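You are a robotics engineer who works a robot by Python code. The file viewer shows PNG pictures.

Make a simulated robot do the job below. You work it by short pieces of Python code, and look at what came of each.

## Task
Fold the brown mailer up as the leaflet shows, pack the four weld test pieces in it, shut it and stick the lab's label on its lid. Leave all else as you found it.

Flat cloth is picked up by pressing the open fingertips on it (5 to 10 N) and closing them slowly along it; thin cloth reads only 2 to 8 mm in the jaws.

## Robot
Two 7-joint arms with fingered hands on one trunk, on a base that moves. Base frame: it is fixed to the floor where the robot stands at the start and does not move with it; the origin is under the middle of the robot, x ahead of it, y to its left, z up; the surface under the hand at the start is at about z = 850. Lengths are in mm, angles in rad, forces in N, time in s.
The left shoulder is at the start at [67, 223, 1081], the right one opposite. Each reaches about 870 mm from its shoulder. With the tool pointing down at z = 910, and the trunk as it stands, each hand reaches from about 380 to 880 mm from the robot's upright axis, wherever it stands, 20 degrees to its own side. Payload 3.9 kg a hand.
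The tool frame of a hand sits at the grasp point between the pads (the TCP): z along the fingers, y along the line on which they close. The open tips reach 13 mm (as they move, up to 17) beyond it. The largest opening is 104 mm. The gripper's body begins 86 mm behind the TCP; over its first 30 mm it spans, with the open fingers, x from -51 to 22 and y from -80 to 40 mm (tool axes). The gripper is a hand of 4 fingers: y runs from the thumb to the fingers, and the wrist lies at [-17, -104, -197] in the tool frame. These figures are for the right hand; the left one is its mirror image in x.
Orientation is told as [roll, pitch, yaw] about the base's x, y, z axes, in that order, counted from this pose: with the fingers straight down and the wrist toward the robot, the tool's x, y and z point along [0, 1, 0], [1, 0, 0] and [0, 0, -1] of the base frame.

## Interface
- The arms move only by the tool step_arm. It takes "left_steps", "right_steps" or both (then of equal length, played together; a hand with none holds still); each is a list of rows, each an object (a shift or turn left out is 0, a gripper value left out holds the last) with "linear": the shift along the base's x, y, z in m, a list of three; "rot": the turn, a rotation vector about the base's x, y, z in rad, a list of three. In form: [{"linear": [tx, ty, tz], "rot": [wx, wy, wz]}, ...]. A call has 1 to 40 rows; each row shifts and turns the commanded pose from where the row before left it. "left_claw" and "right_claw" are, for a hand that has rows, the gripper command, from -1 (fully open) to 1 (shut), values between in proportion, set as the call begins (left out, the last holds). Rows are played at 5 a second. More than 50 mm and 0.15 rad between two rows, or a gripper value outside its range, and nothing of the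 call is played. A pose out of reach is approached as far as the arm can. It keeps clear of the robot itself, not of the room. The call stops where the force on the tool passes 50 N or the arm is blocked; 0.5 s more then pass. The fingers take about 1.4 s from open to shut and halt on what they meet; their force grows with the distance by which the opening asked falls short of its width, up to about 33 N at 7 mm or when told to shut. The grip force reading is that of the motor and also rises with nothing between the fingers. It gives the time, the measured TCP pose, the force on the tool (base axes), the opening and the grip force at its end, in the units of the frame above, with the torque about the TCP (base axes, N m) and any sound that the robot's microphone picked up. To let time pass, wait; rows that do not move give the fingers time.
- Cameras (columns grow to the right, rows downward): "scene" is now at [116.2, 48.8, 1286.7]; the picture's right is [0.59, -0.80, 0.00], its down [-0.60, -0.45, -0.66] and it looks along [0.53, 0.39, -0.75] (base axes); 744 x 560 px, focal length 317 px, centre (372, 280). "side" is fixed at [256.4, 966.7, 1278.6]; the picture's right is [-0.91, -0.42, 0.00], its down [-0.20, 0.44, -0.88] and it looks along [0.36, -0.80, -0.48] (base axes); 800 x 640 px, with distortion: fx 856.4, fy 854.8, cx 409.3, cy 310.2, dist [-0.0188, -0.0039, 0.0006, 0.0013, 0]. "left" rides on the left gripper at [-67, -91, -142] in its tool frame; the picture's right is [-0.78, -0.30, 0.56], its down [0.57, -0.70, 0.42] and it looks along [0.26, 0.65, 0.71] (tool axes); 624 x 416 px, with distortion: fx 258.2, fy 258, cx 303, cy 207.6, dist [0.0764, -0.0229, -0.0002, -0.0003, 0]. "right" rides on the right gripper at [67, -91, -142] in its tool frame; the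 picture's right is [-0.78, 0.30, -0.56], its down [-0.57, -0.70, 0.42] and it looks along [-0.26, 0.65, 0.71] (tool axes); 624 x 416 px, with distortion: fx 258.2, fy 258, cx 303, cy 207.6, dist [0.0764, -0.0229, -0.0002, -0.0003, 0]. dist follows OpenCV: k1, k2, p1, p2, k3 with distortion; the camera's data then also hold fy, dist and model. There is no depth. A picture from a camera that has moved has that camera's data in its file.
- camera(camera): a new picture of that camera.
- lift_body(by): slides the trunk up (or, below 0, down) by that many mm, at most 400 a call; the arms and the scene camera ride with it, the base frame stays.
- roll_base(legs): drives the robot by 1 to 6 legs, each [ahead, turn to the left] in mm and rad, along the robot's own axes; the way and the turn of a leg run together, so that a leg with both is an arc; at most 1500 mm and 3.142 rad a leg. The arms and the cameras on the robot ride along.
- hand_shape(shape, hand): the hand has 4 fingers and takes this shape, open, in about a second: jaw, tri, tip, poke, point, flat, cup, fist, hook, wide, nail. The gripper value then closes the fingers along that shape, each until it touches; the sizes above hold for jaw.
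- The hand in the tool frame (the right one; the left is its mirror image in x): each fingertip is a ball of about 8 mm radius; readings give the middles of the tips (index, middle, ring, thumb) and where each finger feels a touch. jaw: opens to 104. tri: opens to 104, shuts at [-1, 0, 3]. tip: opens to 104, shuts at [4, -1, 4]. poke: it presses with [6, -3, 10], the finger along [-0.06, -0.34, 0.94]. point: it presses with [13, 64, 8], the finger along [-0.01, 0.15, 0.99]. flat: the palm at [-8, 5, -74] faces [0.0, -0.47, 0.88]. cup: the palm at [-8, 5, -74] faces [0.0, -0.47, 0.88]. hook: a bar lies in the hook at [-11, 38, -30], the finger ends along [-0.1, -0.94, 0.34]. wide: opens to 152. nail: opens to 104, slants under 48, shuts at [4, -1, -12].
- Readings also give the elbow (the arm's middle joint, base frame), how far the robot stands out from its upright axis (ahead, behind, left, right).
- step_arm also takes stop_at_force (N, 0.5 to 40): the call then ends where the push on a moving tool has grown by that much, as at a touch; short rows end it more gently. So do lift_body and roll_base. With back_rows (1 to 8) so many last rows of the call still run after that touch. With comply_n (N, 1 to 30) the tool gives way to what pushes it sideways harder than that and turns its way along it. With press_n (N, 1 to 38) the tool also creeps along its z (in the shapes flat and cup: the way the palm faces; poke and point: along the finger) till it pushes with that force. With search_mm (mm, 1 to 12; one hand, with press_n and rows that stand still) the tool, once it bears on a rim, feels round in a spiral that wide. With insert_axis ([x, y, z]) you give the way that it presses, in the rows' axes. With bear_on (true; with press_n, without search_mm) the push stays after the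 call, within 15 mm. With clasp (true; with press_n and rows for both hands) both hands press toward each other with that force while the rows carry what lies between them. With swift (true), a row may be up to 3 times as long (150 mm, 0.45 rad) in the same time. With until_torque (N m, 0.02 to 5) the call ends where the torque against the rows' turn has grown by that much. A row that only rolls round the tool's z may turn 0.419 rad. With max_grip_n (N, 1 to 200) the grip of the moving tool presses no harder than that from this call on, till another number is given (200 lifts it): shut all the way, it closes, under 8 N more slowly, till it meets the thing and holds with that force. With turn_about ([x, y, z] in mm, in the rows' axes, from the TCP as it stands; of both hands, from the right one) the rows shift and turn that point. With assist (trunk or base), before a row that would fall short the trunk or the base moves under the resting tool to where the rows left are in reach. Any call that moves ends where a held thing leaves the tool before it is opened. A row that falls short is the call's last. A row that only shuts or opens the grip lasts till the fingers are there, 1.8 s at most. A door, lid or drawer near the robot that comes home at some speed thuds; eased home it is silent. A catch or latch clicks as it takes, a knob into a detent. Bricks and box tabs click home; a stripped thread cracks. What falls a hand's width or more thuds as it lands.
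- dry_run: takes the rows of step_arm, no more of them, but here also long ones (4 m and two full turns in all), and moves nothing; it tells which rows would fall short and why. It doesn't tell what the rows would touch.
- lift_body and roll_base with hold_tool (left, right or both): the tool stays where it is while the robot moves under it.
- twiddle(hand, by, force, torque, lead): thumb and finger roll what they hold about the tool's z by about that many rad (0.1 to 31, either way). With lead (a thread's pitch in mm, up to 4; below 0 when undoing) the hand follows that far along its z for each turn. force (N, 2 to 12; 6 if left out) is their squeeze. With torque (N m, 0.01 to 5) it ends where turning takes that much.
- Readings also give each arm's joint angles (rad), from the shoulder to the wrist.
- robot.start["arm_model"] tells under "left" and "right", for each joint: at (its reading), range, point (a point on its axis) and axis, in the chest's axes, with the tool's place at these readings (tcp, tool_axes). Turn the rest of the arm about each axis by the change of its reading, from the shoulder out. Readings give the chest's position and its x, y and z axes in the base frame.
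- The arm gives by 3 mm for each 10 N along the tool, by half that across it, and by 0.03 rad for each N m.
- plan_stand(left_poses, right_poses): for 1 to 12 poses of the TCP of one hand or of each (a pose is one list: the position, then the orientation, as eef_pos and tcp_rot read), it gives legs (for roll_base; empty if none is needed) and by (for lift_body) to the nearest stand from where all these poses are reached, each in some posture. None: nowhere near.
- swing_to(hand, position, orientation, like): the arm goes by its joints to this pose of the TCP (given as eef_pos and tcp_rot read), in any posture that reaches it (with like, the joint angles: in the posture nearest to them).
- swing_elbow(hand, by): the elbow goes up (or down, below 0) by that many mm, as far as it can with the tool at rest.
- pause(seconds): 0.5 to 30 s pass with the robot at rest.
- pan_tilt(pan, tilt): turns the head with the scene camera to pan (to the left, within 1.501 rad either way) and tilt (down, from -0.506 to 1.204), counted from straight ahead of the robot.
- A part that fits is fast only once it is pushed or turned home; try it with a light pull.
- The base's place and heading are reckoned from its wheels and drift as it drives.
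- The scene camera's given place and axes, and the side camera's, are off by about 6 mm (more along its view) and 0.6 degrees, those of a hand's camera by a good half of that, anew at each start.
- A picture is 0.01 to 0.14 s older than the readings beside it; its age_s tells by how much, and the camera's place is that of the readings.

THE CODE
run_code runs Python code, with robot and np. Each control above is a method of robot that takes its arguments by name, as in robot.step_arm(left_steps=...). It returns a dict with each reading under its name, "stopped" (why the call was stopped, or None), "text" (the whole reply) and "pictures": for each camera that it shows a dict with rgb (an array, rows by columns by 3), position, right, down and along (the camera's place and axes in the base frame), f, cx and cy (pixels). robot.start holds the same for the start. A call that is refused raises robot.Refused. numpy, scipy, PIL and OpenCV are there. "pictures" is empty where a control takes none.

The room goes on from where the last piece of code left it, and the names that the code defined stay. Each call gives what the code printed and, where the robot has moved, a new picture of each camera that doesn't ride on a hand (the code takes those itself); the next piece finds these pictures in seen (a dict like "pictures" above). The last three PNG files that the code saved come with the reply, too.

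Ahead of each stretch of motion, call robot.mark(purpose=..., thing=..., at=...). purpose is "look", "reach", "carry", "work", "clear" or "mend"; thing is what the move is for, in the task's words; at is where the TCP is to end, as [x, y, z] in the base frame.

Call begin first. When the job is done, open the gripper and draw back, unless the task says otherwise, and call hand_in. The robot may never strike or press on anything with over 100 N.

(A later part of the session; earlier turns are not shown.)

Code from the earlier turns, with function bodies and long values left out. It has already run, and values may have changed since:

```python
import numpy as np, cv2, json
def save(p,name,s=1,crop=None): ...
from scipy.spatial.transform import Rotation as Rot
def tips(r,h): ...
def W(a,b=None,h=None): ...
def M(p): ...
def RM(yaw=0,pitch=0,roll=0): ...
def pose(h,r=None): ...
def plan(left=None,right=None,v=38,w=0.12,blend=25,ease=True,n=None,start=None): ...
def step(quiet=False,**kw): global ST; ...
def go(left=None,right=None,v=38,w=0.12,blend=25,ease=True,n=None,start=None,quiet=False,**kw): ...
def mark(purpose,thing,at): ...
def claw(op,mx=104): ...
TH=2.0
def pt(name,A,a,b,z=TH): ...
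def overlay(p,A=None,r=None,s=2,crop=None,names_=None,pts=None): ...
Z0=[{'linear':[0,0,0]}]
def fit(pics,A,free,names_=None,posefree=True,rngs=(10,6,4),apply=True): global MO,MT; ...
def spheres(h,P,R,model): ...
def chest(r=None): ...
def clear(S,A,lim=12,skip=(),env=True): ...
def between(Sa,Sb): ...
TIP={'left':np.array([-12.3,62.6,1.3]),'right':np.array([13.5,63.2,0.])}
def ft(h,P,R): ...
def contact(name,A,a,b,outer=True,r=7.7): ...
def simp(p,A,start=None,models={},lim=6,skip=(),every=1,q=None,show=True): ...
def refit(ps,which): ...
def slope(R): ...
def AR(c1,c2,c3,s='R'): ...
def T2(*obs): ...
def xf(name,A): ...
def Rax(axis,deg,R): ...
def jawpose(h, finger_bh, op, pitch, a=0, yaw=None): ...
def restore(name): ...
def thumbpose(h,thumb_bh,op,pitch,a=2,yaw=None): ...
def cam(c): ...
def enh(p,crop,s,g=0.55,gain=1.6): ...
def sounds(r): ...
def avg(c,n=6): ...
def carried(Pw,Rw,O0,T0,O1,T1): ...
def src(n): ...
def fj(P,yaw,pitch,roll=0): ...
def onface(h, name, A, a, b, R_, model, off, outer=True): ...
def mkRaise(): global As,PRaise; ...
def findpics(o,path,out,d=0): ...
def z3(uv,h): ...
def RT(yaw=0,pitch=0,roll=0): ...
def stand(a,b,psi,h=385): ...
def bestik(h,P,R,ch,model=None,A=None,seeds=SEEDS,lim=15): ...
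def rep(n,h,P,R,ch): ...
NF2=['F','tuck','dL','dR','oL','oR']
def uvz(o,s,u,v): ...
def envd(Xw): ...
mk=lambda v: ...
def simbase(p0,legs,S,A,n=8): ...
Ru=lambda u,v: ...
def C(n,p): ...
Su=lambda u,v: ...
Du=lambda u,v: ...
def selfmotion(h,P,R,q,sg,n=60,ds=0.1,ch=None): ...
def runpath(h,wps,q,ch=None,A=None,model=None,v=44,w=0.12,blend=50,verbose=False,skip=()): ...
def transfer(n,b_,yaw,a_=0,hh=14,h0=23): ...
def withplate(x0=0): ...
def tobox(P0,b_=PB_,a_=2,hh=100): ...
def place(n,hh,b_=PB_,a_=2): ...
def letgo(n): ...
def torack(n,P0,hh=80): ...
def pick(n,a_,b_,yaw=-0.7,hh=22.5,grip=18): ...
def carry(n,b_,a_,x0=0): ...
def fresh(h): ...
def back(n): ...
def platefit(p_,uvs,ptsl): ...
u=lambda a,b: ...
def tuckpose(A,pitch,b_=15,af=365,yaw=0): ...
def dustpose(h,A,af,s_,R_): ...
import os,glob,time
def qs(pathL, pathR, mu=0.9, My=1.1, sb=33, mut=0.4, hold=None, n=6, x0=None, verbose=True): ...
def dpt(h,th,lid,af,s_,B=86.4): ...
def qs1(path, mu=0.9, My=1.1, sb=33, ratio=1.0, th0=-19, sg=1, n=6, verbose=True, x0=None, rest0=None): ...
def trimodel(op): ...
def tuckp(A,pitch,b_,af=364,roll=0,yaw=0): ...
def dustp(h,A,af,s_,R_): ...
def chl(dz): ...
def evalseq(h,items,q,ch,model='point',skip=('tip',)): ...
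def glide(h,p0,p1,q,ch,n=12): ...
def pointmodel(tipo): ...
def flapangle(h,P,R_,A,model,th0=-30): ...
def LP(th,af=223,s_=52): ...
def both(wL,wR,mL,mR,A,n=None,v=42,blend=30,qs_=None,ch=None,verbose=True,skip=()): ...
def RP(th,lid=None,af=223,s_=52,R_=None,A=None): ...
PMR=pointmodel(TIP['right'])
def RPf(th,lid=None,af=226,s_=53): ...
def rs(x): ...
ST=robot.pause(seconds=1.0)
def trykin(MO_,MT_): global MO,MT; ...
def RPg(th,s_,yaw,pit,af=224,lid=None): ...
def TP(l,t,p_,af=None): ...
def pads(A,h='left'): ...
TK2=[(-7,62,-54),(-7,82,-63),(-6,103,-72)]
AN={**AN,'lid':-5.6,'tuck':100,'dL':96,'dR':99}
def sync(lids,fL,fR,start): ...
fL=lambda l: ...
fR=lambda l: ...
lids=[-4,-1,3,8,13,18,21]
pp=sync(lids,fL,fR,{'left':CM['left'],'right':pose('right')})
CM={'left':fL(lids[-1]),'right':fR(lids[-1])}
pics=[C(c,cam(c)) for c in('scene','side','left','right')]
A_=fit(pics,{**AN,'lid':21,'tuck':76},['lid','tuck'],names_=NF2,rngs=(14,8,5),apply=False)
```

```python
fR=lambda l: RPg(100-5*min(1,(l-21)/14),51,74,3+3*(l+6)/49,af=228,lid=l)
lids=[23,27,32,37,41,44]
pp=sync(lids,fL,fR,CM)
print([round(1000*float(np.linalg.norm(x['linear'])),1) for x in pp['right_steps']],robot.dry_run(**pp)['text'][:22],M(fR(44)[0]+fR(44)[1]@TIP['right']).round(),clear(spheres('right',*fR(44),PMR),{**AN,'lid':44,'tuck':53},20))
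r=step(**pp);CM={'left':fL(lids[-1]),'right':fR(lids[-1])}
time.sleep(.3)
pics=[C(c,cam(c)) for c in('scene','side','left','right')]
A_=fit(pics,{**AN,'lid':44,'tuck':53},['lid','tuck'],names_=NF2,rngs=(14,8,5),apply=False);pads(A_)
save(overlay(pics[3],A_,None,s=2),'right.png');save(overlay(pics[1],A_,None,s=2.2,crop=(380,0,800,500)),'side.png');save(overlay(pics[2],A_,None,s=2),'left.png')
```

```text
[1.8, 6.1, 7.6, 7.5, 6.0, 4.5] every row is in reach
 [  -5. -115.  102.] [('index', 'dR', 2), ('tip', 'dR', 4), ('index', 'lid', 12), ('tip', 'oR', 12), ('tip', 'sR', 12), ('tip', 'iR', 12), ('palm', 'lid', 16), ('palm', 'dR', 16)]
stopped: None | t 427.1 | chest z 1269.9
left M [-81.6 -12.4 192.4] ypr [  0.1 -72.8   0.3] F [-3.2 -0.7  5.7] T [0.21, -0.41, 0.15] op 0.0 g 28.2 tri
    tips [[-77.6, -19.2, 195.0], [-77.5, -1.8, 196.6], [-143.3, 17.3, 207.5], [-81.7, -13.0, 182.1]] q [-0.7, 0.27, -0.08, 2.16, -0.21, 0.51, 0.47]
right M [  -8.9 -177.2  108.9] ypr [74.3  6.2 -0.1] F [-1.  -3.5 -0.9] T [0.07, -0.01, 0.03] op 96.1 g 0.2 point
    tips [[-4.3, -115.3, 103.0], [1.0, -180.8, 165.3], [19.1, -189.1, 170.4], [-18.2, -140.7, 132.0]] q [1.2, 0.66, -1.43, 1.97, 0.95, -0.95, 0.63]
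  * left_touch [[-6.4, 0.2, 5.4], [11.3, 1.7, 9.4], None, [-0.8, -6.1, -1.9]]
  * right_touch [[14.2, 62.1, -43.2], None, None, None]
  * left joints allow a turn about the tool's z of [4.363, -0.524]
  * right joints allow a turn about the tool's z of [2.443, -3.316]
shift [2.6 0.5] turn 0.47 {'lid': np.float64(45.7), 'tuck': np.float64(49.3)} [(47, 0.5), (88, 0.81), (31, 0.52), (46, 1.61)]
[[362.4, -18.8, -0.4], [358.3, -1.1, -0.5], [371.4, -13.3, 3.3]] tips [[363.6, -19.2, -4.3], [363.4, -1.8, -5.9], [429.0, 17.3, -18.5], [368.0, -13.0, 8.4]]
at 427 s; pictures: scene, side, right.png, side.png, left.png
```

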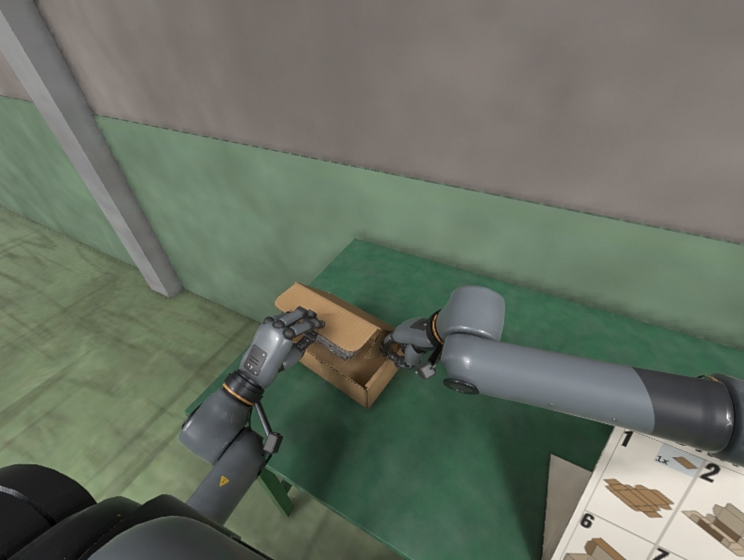

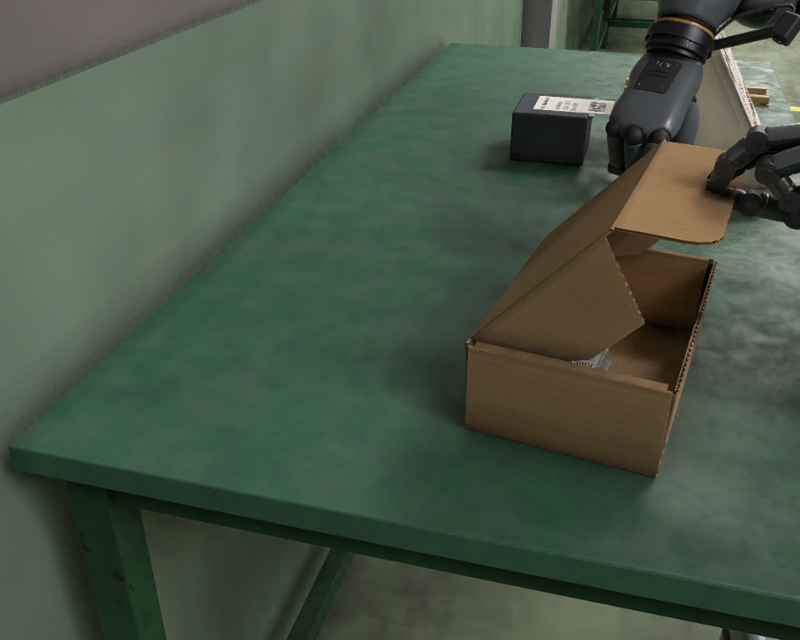

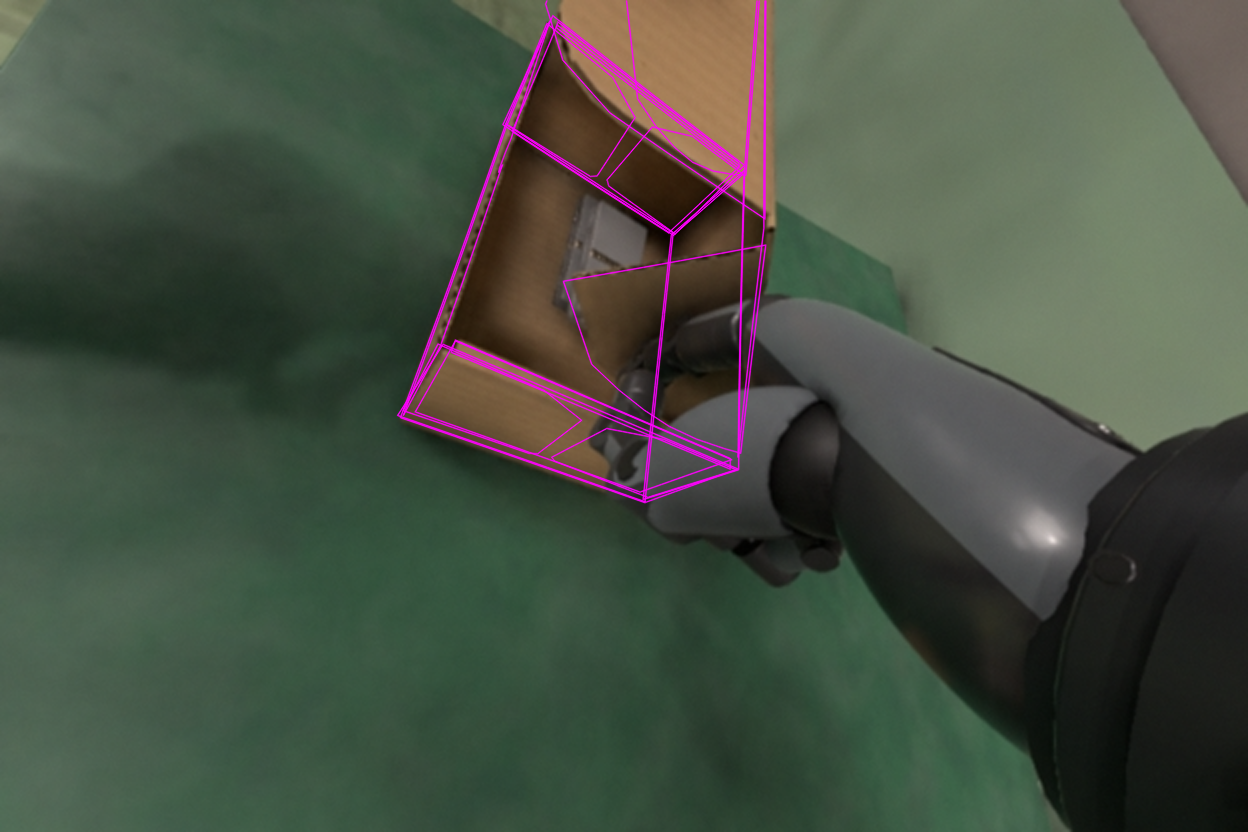

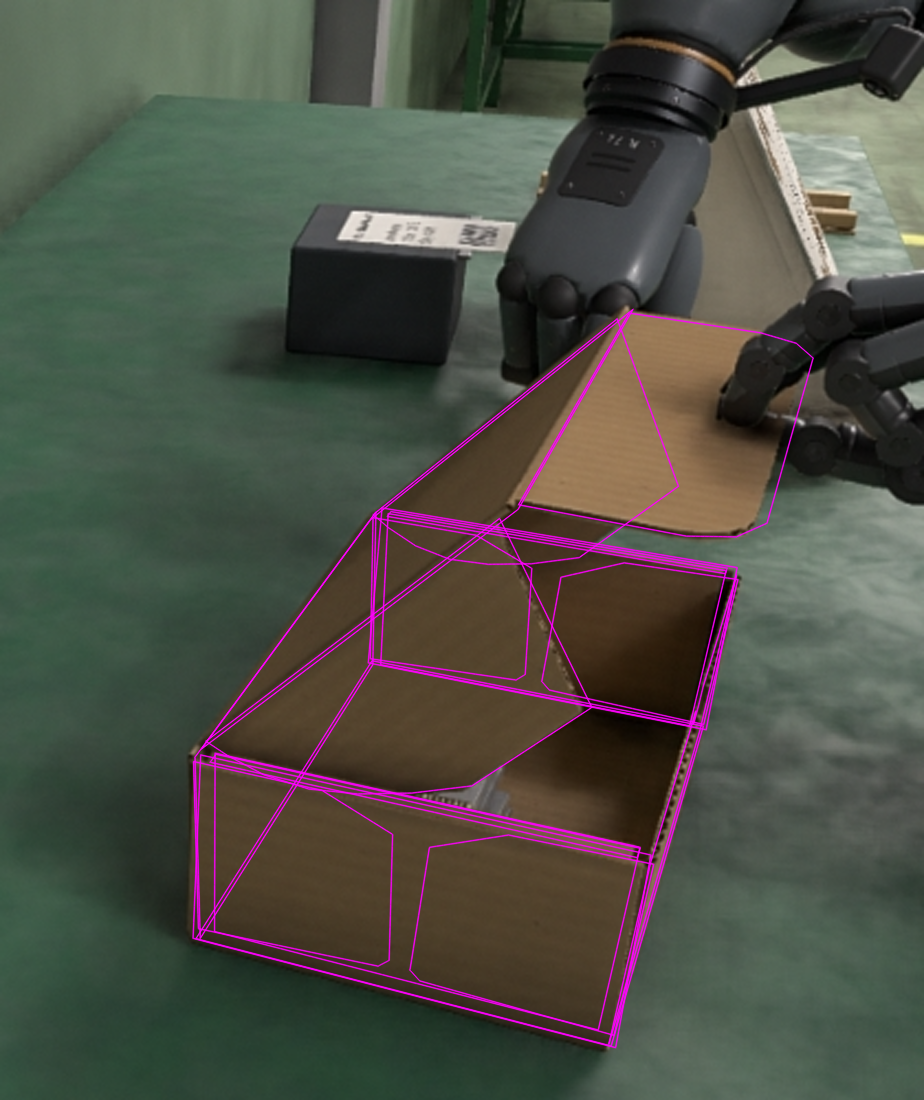

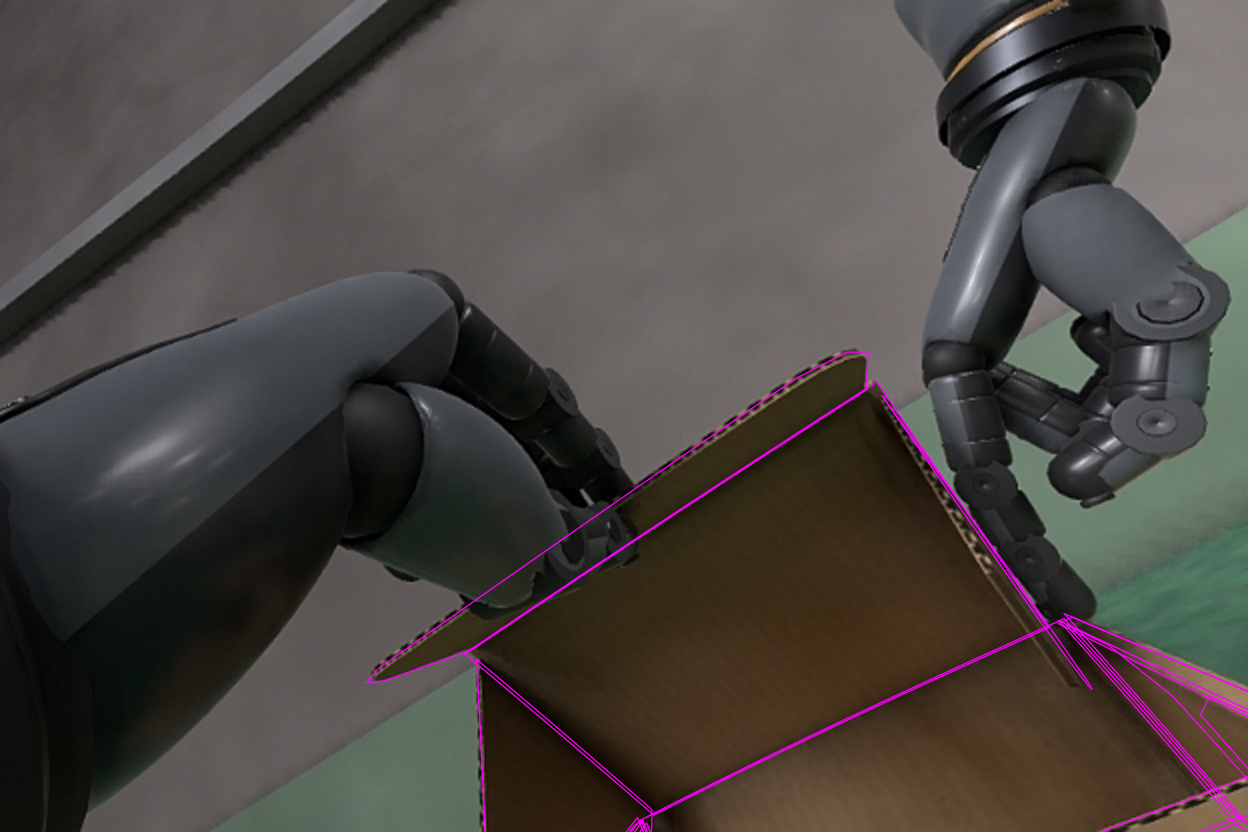

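```python
AN=fit(pics,{**A_,'dR':101},['F','B','lid','tuck'],names_=NF2,apply=False)
AN=fit(pics,{**A_,'dR':101,'B':87},['lid','tuck'],names_=NF2);print({k:round(float(v),1) for k,v in AN.items() if k in('F','B','lid','tuck')})
ch=chest()
RLID=RM(70,11)
def LIDP(l,af=280,b_=-62,R_=None,off=0): return ft('right',contact('lid',{**AN,'lid':l},af,b_,r=7.7+off),RLID if R_ is None else R_)
LE=52
tip0=M(tips(ST,'right')[0])
wR=[pose('right'),ft('right',tip0+[0,-22,14],RM(73,7)),ft('right',(2,-138,196),RLID),LIDP(LE,off=24),LIDP(LE,off=1)]
wL=[CM['left'],CM['left'],fL(48),fL(LE)]
for P_ in wR: print(M(P_[0]+P_[1]@TIP['right']).round())
pp,ql,qr=both([wL[0]]+wL[2:],wR,trimodel(2),PMR,{**AN,'lid':48},v=22,blend=18,skip=[('index','tuck'),('middle','tuck'),('thumb','tuck')])
FT=np.array([2,36,3.5]);TM56=trimodel(56)
def PUSH(l,t,af,p_,off=0,b_=-10): R_=RM(0,p_);return (W(contact('tuck',{**AN,'lid':l,'tuck':t},af,b_,r=7.7+off))-R_@FT,R_)
q=ql;prev=fL(LE);SRh={**spheres('right',*LIDP(60),PMR)}
for l,t,af,p_ in((52,52,362,-68),(53,68,358,-60),(55,85,354,-54),(57,103,350,-50),(64,104,341,-50),(70,104,334,-50)):
    P_=PUSH(l,t,af,p_);q=glide('left',prev,P_,q,ch,n=4);prev=P_;A={**AN,'lid':l,'tuck':t}
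    r_=evalseq('left',[(P_,A)],q,ch,TM56,skip=[('index','tuck'),('middle','tuck')])[0]
    print(l,t,'fingertip',M(P_[0]+P_[1]@FT).round(),'tucktip',pt('tuck',A,378.5,0,0).round(),r_[:4],q.round(1),between(spheres('left',*P_,TM56),SRh))
print('wall top inner',pt('F',AN,-154,30,TH).round(1))
```

```text
shift [1.2 0.5] turn -0.06 {'F': np.float64(89.5), 'B': np.float64(85.0), 'lid': np.float64(47.3), 'tuck': np.float64(48.8)} [(45, 0.5), (79, 0.29), (22, 0.55), (45, 0.5)]
shift [2.9 0.3] turn 0.34 {'lid': np.float64(45.1), 'tuck': np.float64(49.5)} [(47, 0.59), (74, 0.85), (19, 0.5), (34, 1.02)]
{'B': 87.0, 'lid': 45.1, 'F': 87.9, 'tuck': 49.5}
[  -8. -114.  101.]
[  -8. -138.  117.]
[   2. -138.  196.]
[  8. -62. 186.]
[ -7. -62. 169.]
0 0 0 [0.35, 0.51] (117, 'index', 'index') [('ring', 'tuck', 21)] [('index', 'dR', 7), ('index', 'lid', 10)]
1 0 1 [0.35, 0.46] (123, 'index', 'index') [('ring', 'tuck', 21)] [('index', 'lid', 17), ('index', 'dR', 17)]
2 0 0 [0.35, 0.44] (124, 'index', 'index') [('ring', 'tuck', 20)] [('index', 'lid', 18), ('index', 'dR', 18)]
3 0 0 [0.36, 0.44] (124, 'index', 'index') [('ring', 'tuck', 20)] [('index', 'lid', 18), ('index', 'dR', 18)]
4 0 0 [0.36, 0.44] (126, 'index', 'index') [('ring', 'tuck', 20)] [('tip', 'lid', 20), ('tip', 'dR', 20)]
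5 0 0 [0.36, 0.47] (124, 'index', 'index') [('ring', 'tuck', 20)] [('tip', 'lid', 23), ('tip', 'dR', 23)]
6 0 0 [0.36, 0.53] (111, 'index', 'index') [('ring', 'tuck', 20)] [('tip', 'lid', 17), ('tip', 'dR', 17)]
7 0 0 [0.37, 0.61] (100, 'index', 'index') [('ring', 'tuck', 21)] [('tip', 'lid', 16), ('index', 'lid', 23)]
8 0 0 [0.37, 0.68] (91, 'index', 'index') [('ring', 'tuck', 21)] [('tip', 'lid', 14), ('index', 'lid', 20)]
9 0 0 [0.37, 0.7] (80, 'index', 'index') [('ring', 'tuck', 22)] [('tip', 'lid', 1), ('index', 'lid', 8)]
10 0 0 [0.37, 0.68] (74, 'index', 'index') [('ring', 'tuck', 22)] [('tip', 'lid', -8), ('index', 'lid', -2)]
52 52 fingertip [-90. -10. 176.] tucktip [-105.    0.  165.] (0, 0.38, [('ring', 'tuck', 20), ('thumb', 'F', 40)], [('fore', 'table', 70)]) [-0.8  0.3 -0.1  2.1 -0.2  0.6  0.5] (64, 'index', 'index')
53 68 fingertip [-85. -10. 159.] tucktip [-100.    0.  143.] (0, 0.36, [('ring', 'tuck', 26), ('thumb', 'F', 37)], [('fore', 'table', 84)]) [-0.8  0.3 -0.1  2.1 -0.2  0.4  0.5] (61, 'index', 'index')
55 85 fingertip [-77. -10. 143.] tucktip [-89.   0. 119.] (0, 0.35, [('thumb', 'F', 32), ('ring', 'tuck', 36)], [('thumb', 'table', 76)]) [-0.8  0.4 -0.1  2.2 -0.3  0.3  0.5] (56, 'index', 'tip')
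57 103 fingertip [-67. -10. 130.] tucktip [-71.   0. 101.] (0, 0.35, [('thumb', 'F', 25), ('index', 'lid', 36)], [('thumb', 'table', 67)]) [-0.7  0.4 -0.1  2.2 -0.3  0.2  0.6] (51, 'index', 'tip')
64 104 fingertip [-69. -10. 120.] tucktip [-71.   0.  82.] (0, 0.38, [('thumb', 'F', 27), ('index', 'lid', 27)], [('thumb', 'table', 57)]) [-0.7  0.4 -0.1  2.1 -0.3  0.2  0.6] (56, 'index', 'tip')
70 104 fingertip [-71. -10. 111.] tucktip [-70.   0.  66.] (0, 0.4, [('index', 'lid', 20), ('middle', 'lid', 20)], [('thumb', 'table', 48)]) [-0.7  0.4 -0.1  2.1 -0.3  0.2  0.5] (63, 'index', 'tip')
wall top inner [-78.3  30.   78.5]
at 427 s; pictures: none, as the robot has not moved
```

```python
N=12
pr=plan(right=wR[1:],v=22,blend=18,n=N)['right_steps']
pl=sync([45,46.5,48.5,50.5,52],lambda l:TP(l,96-l,-72),None,{'left':TP(45.1,49.5,-72.8)})['left_steps'] if False else None
P0=pose('left');Pe=TP(52,44,-72);print(M(P0[0]).round(),M(CM['left'][0]).round(),M(Pe[0]).round())
pl=plan(left=[Pe],n=6,start={'left':CM['left']})['left_steps']
pp={'left_steps':pl+Z0*(N-6),'right_steps':pr}
print(robot.dry_run(**pp)['text'][:22])
mark('reach','lid of the mailer',wR[-1][0])
r=step(**pp);CM={'left':Pe,'right':wR[-1]}
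time.sleep(.3)
pics=[C(c,cam(c)) for c in('scene','side','left','right')]
A_=fit(pics,{**AN,'lid':52,'tuck':44,'dR':88},['lid','tuck'],names_=NF2,rngs=(14,8,5),apply=False);pads(A_)
save(overlay(pics[3],A_,None,s=2),'right.png');save(overlay(pics[1],A_,None,s=2.2,crop=(380,0,800,500)),'side.png');save(overlay(pics[2],A_,None,s=2),'left.png')
```

```text
[-85. -12. 192.] [-81. -12. 192.] [-94. -13. 177.]
every row is in reach

stopped: None | t 429.9 | chest z 1272.1
left M [-97.8 -11.3 177.1] ypr [  0.7 -72.4   0. ] F [-2.9 -1.6  6.1] T [0.18, -0.41, 0.07] op 0.0 g 28.1 tri
    tips [[-93.8, -18.1, 179.7], [-93.7, -0.7, 181.2], [-159.6, 18.1, 192.5], [-97.4, -11.2, 166.7]] q [-0.74, 0.25, -0.08, 2.13, -0.21, 0.57, 0.44]
right M [ -17.2 -123.8  181.2] ypr [69.8 10.8  0.3] F [-0.2 -0.3 -0.3] T [0.01, 0.02, 0.01] op 0.0 g 0.0 point
    tips [[-7.5, -61.2, 169.6], [-5.6, -124.1, 237.4], [12.0, -133.4, 242.6], [-22.8, -85.1, 201.8]] q [1.41, 0.51, -1.36, 1.83, 1.17, -1.12, 0.7]
  * left_touch [[-7.2, 0.5, 5.1], [11.3, 1.5, 10.2], None, [-0.3, -5.4, -2.6]]
  * left joints allow a turn about the tool's z of [4.189, -0.524]
  * right joints allow a turn about the tool's z of [2.094, -1.745]
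shift [1.  1.9] turn -0.64 {'lid': np.float64(53.0), 'tuck': np.float64(41.7)} [(75, 0.91), (72, 0.81), (51, 0.56), (61, 0.98)]
[[363.5, -18.5, -0.7], [358.6, 0.1, 0.1], [372.8, -11.7, 2.4]] tips [[364.4, -18.1, -4.3], [364.3, -0.7, -5.9], [429.9, 18.1, -19.1], [368.5, -11.2, 8.5]]
at 430 s; pictures: scene, side, right.png, side.png, left.png
```

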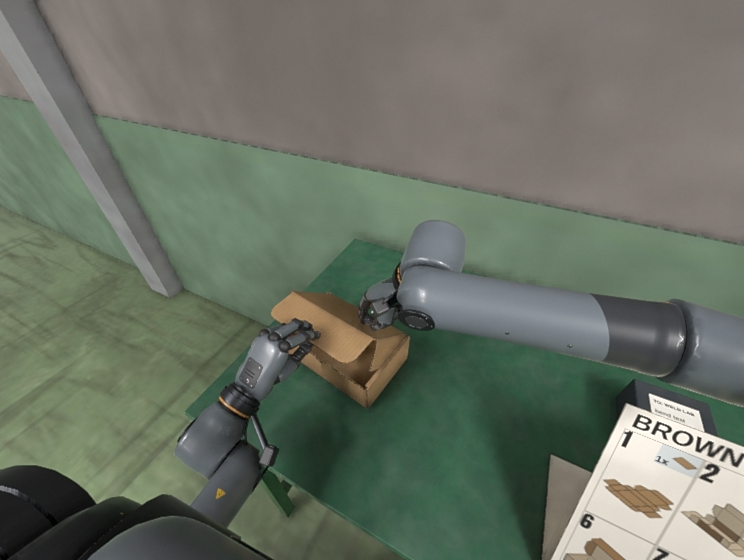

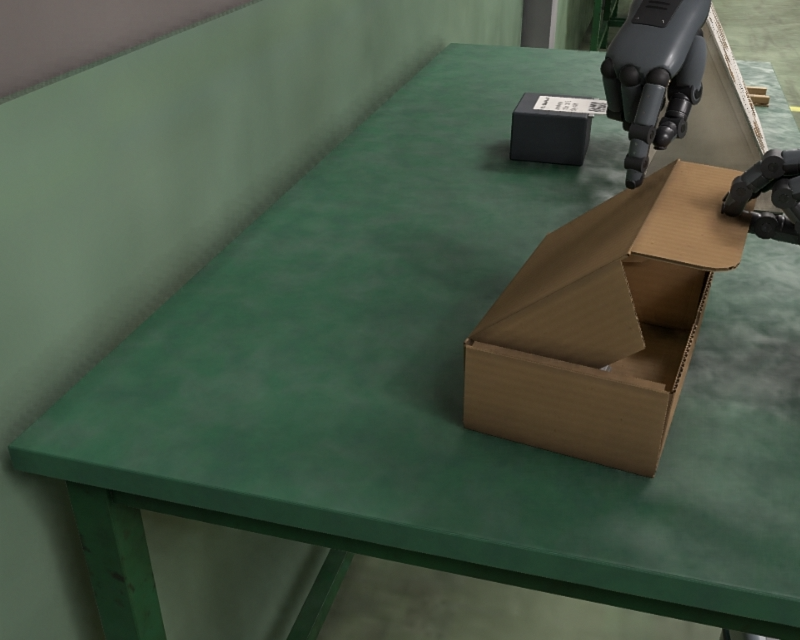

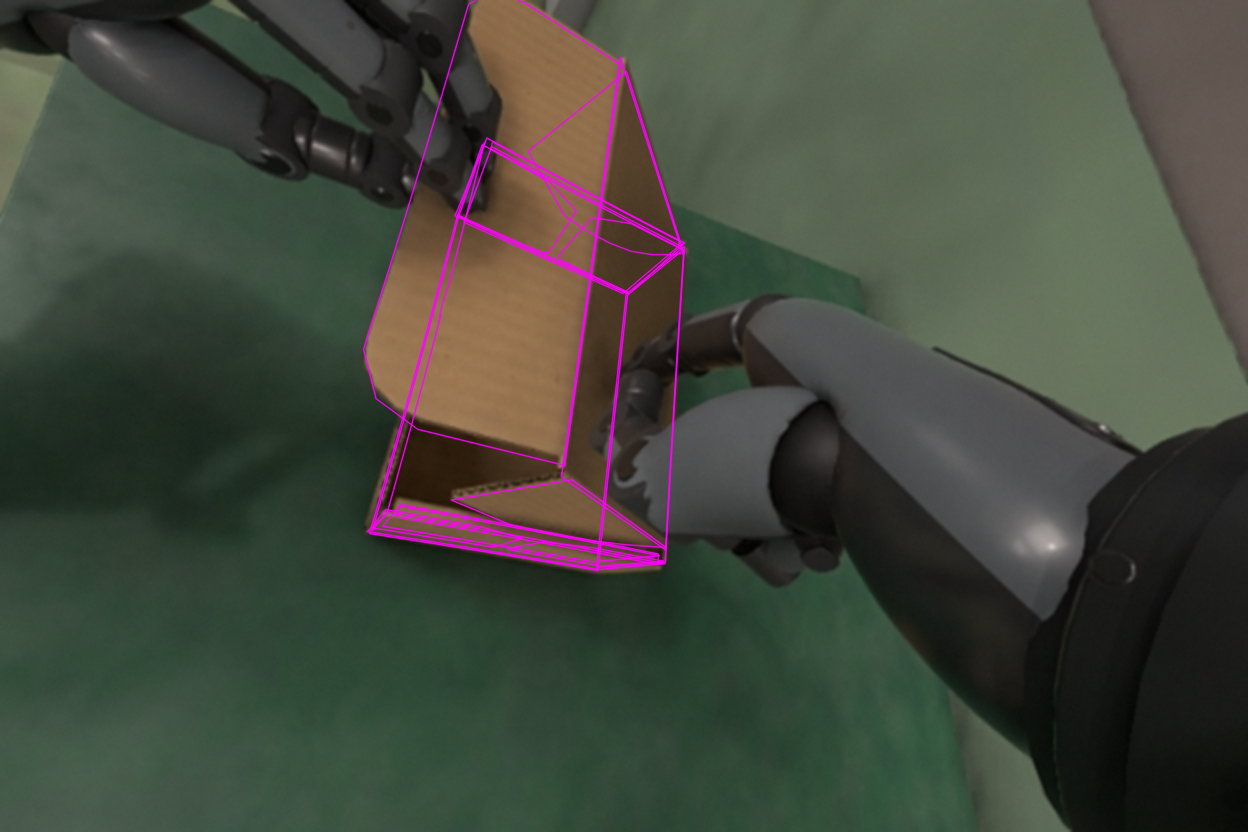

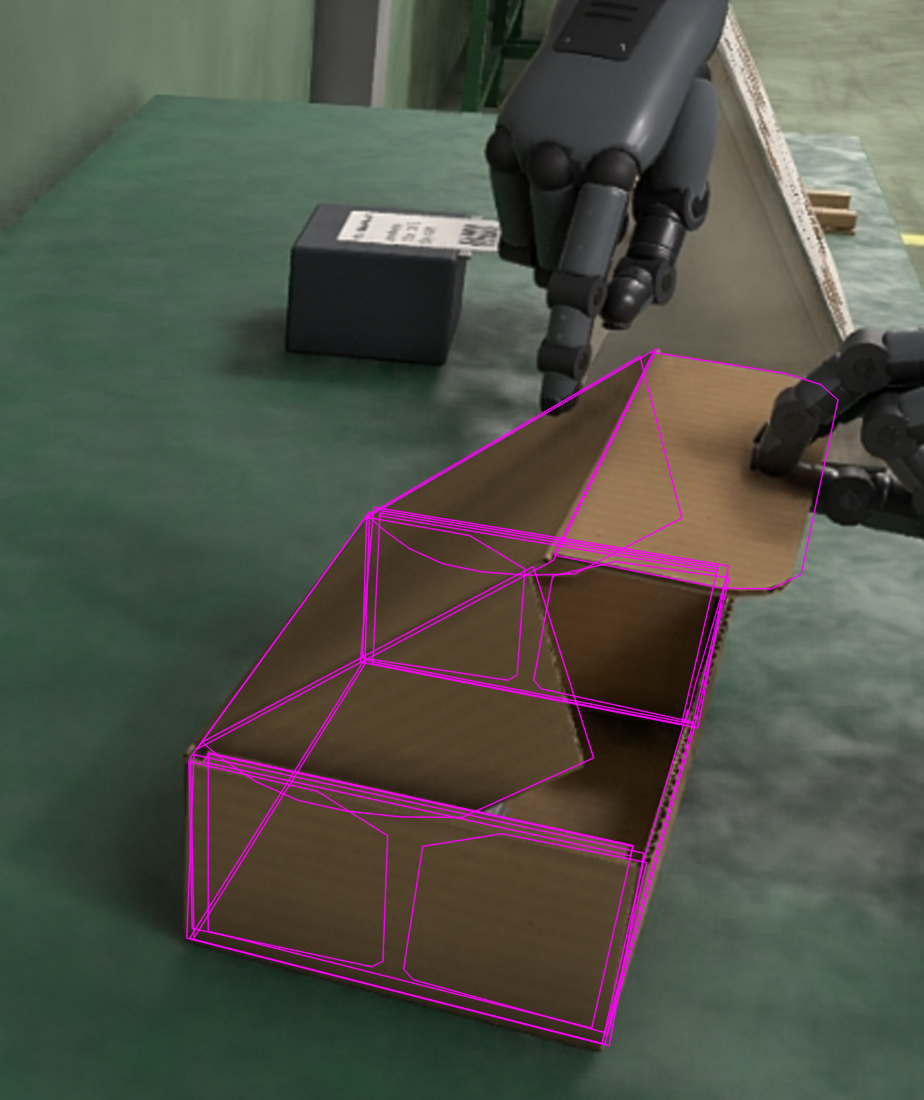

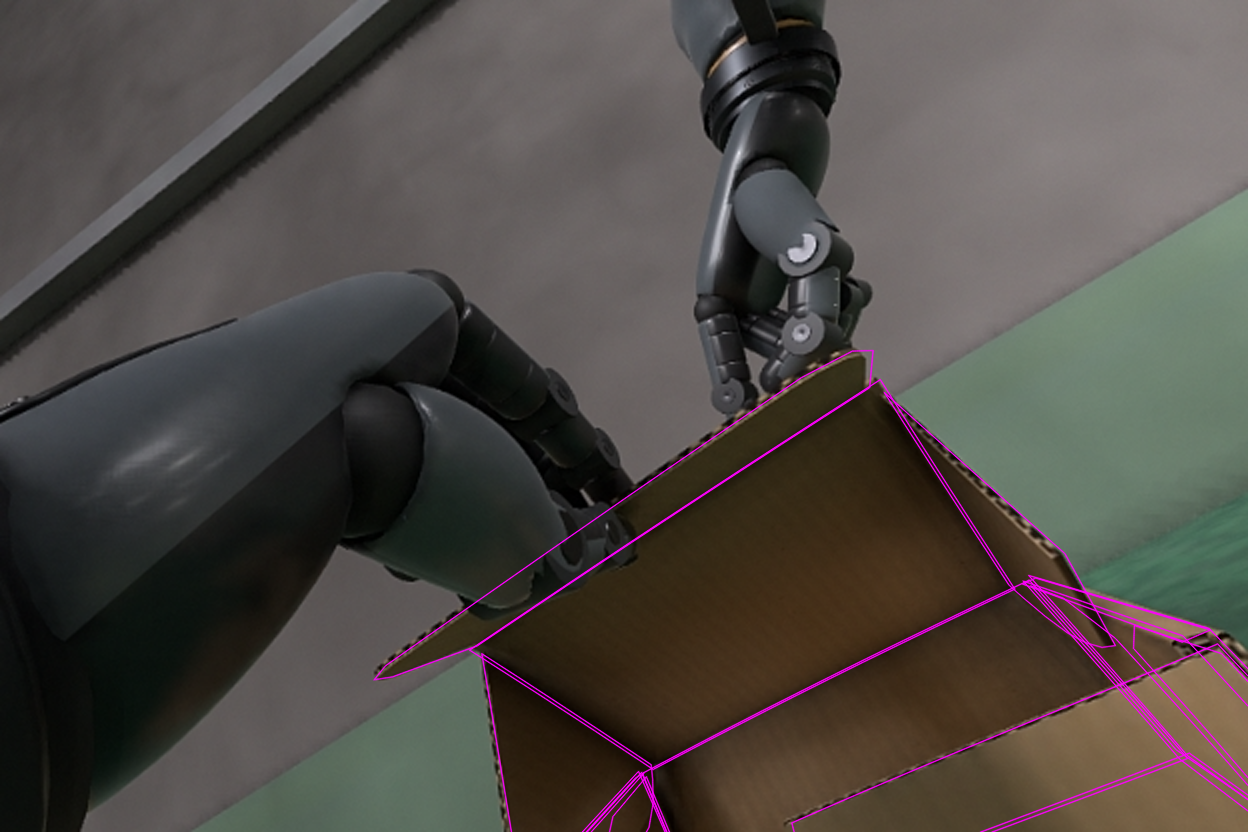

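```python
AN=fit(pics,A_,['lid','tuck'],names_=NF2)
mark('clear','tuck flap of the mailer',pose('left')[0])
r=step(left_steps=Z0*1,left_claw=claw(56))
time.sleep(.5)
pics=[C(c,cam(c)) for c in('scene','side','left','right')]
for t in(45,58):
    A_=fit(pics,{**AN,'lid':50,'tuck':t},['lid','tuck'],names_=NF2,rngs=(14,8,5),apply=False)
print(ST['left_fingertips'])
save(overlay(pics[3],A_,None,s=2),'right.png');save(overlay(pics[1],A_,None,s=2.2,crop=(380,0,800,500)),'side.png');save(overlay(pics[2],A_,None,s=2),'left.png')
```

```text
shift [1.1 2. ] turn -0.67 {'lid': np.float64(53.0), 'tuck': np.float64(41.6)} [(73, 0.87), (64, 0.49), (46, 0.52), (55, 0.48)]
stopped: None | t 432.6 | chest z 1271.7
left M [-98.5 -14.8 178.8] ypr [  0.2 -73.3   1.1] F [-0.5 -1.  -0.1] T [0.04, -0.03, 0.0] op 54.3 g 0.0 tri
    tips [[-84.7, -24.2, 211.1], [-85.3, -3.2, 211.6], [-153.0, 14.3, 187.9], [-107.4, -14.6, 142.7]] q [-0.74, 0.25, -0.08, 2.13, -0.2, 0.58, 0.44]
right M [ -16.6 -125.8  180.3] ypr [70.5 10.8  0.3] F [ 0.9 -0.3  0.9] T [0.07, -0.04, -0.04] op 0.0 g 0.1 point
    tips [[-7.6, -63.0, 168.7], [-5.0, -125.9, 236.5], [12.7, -135.0, 241.7], [-22.7, -87.1, 200.9]] q [1.41, 0.51, -1.36, 1.83, 1.17, -1.12, 0.7]
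  * left_mean force [0.19, -0.07, 0.4]
  * right_mean force [0.3, -0.02, 0.34]
  * right_touch [[17.7, 66.6, 6.2], None, None, None]
  * left joints allow a turn about the tool's z of [3.665, -0.524]
shift [-0.3 -0.8] turn 0.56 {'lid': np.float64(50.5), 'tuck': np.float64(49.7)} [(79, 0.71), (91, 0.67), (53, 0.6), (61, 0.8)]
shift [-0.3 -0.9] turn 0.56 {'lid': np.float64(50.5), 'tuck': np.float64(49.7)} [(78, 0.72), (93, 0.65), (52, 0.59), (62, 0.82)]
[[-9.5, 34.9, 3.7], [11.5, 35.2, 3.5], [30.4, -7.0, -54.1], [0.2, -37.2, 1.9]]
at 433 s; pictures: scene, side, right.png, side.png, left.png
```

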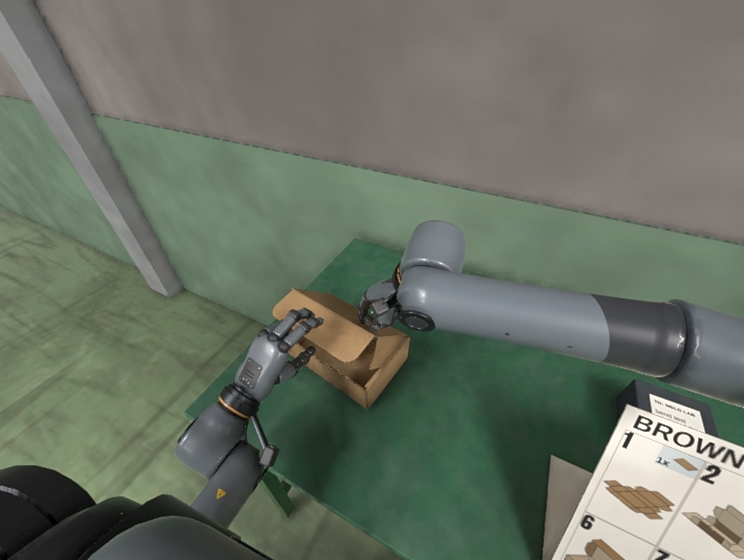

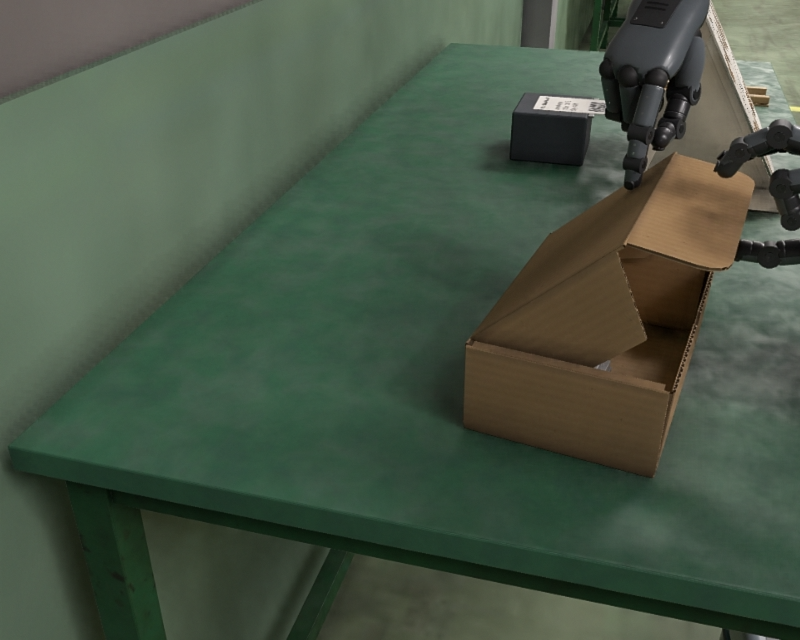

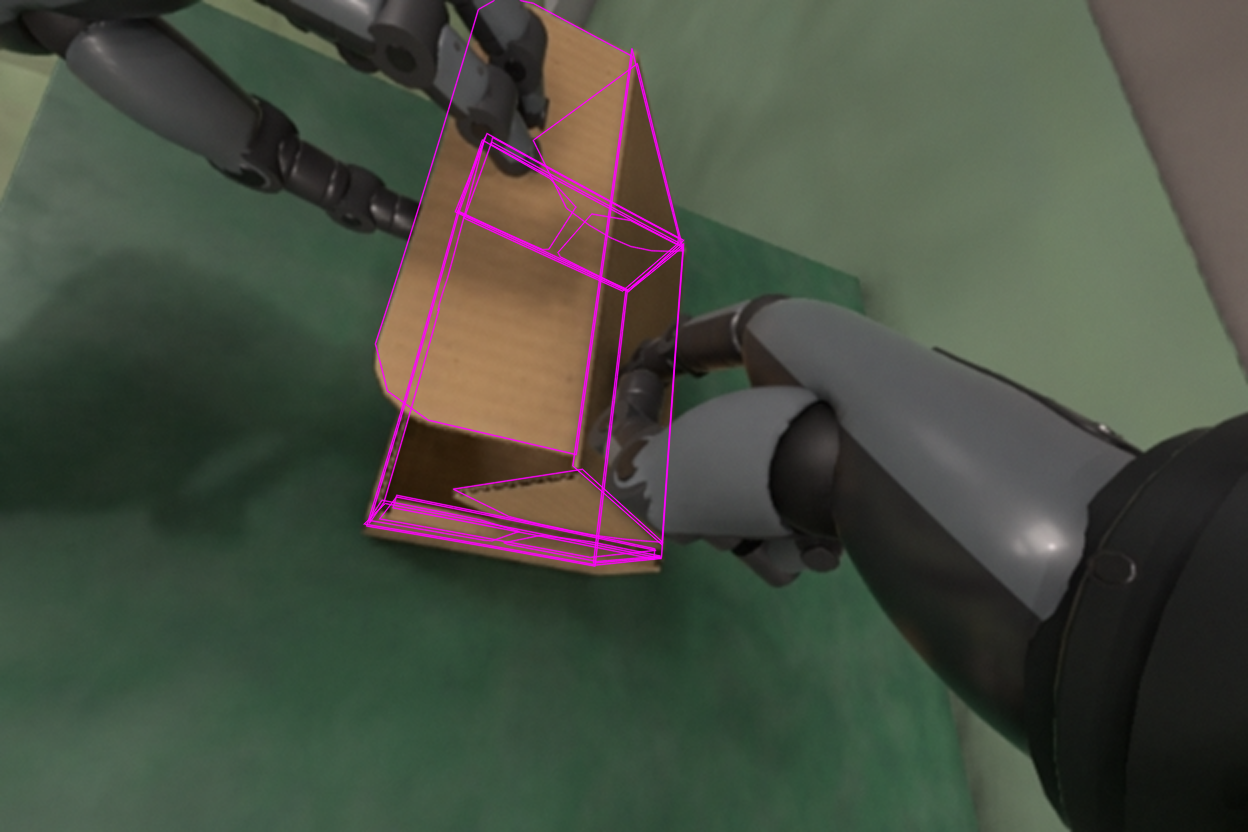

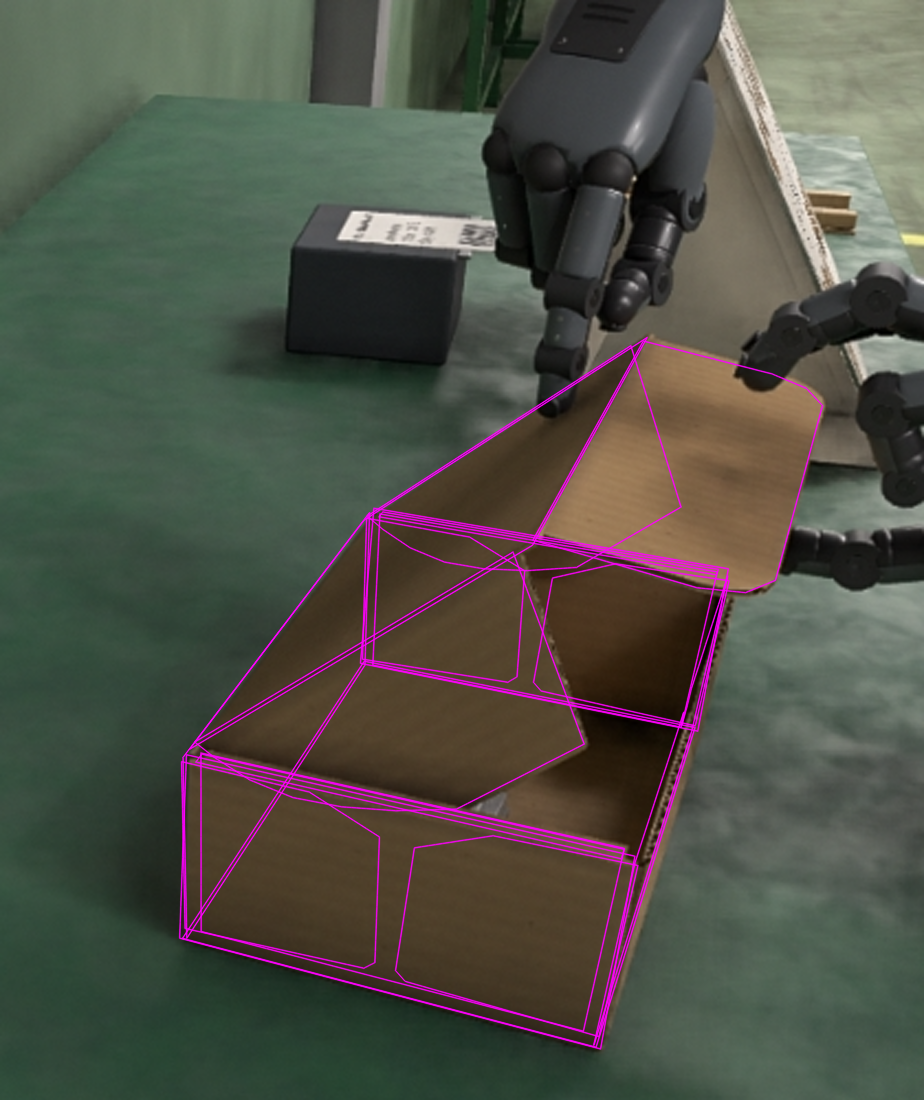

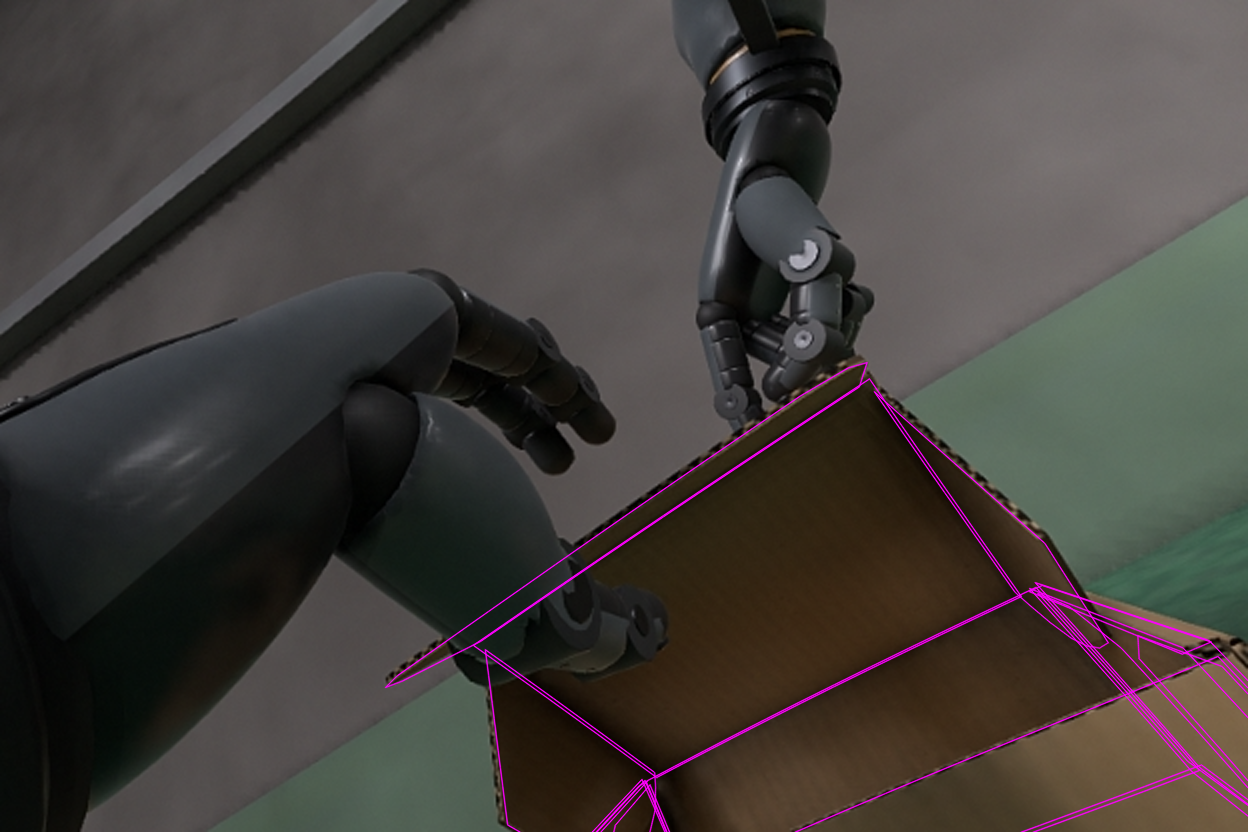

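```python
AN=fit(pics,A_,['lid','tuck'],names_=NF2)
FT=np.array([1,35,3.6])
PS=[(50.5,48,362,-68),(51,66,359,-61),(51.5,85,355,-55),(52,105,351,-50)]
wL=[PUSH(*x,b_=-13) for x in PS]
print([M(P_[0]+P_[1]@FT).round().tolist() for P_ in wL],runpath('left',[pose('left')]+wL,ST['left_joint angles'],None,None,TM56,v=14,blend=6),robot.dry_run(**plan(left=wL,v=15,w=.08,blend=6))['text'][:22])
mark('work','tuck flap of the mailer',wL[-1][0])
r=go(left=wL,v=15,w=.08,blend=6);CM['left']=wL[-1]
time.sleep(.5)
pics=[C(c,cam(c)) for c in('scene','side','left','right')]
for l,t in((52,100),(56,92)):
    A_=fit(pics,{**AN,'lid':l,'tuck':t},['lid','tuck'],names_=NF2,rngs=(14,8,5),apply=False)
pads(A_)
save(overlay(pics[3],A_,None,s=2),'right.png');save(overlay(pics[1],A_,None,s=2.2,crop=(380,0,800,500)),'side.png');save(overlay(pics[2],A_,None,s=2),'left.png')
```

```text
shift [-0.3 -1. ] turn 0.48 {'lid': np.float64(50.5), 'tuck': np.float64(49.6)} [(76, 0.63), (84, 0.57), (40, 0.39), (56, 0.69)]
[[-87.0, -13.0, 184.0], [-84.0, -13.0, 166.0], [-74.0, -13.0, 151.0], [-61.0, -13.0, 141.0]] (array([-0.7,  0.5, -0.1,  2.2, -0.3,  0.2,  0.6]), 0.56903480437386, np.float64(0.32498834643534735), (78, ('fore', 'table'), 1), 7, np.float64(0.11260362697733117)) every row is in reach

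stopped: None | t 434.7 | chest z 1272.5
left M [-84.6 -12.4 111.8] ypr [  1.  -48.4  -1.3] F [-1.9  0.1  1.2] T [-0.03, -0.12, -0.01] op 54.8 g 0.1 tri
    tips [[-58.6, -21.5, 135.6], [-58.6, -0.5, 135.6], [-129.7, 18.4, 142.1], [-106.9, -13.2, 82.3]] q [-0.72, 0.48, -0.13, 2.18, -0.25, 0.12, 0.6]
right M [ -16.6 -124.5  181.4] ypr [70.1 10.9  0.3] F [-0.3  0.5  0.8] T [0.03, 0.01, -0.03] op 0.0 g 0.0 point
    tips [[-7.2, -61.8, 169.8], [-5.0, -124.6, 237.6], [12.6, -133.9, 242.8], [-22.4, -85.8, 201.9]] q [1.41, 0.51, -1.36, 1.83, 1.17, -1.12, 0.7]
  * left_touch [[-6.0, 38.2, 12.0], None, None, None]
  * left joints allow a turn about the tool's z of [4.538, -0.524]
shift [15.6  1.1] turn 1.37 {'lid': np.float64(56.4), 'tuck': np.float64(95.4)} [(78, 0.67), (84, 0.35), (58, 0.92), (70, 1.08)]
shift [16.3  1.8] turn 1.94 {'lid': np.float64(59.4), 'tuck': np.float64(81.2)} [(58, 1.26), (62, 0.78), (49, 0.39), (63, 1.09)]
[[331.4, -18.1, 17.3]] tips [[334.8, -21.5, 9.0], [334.8, -0.5, 9.0], [378.0, 18.4, -47.8], [406.7, -13.2, 9.3]]
at 435 s; pictures: scene, side, right.png, side.png, left.png
```

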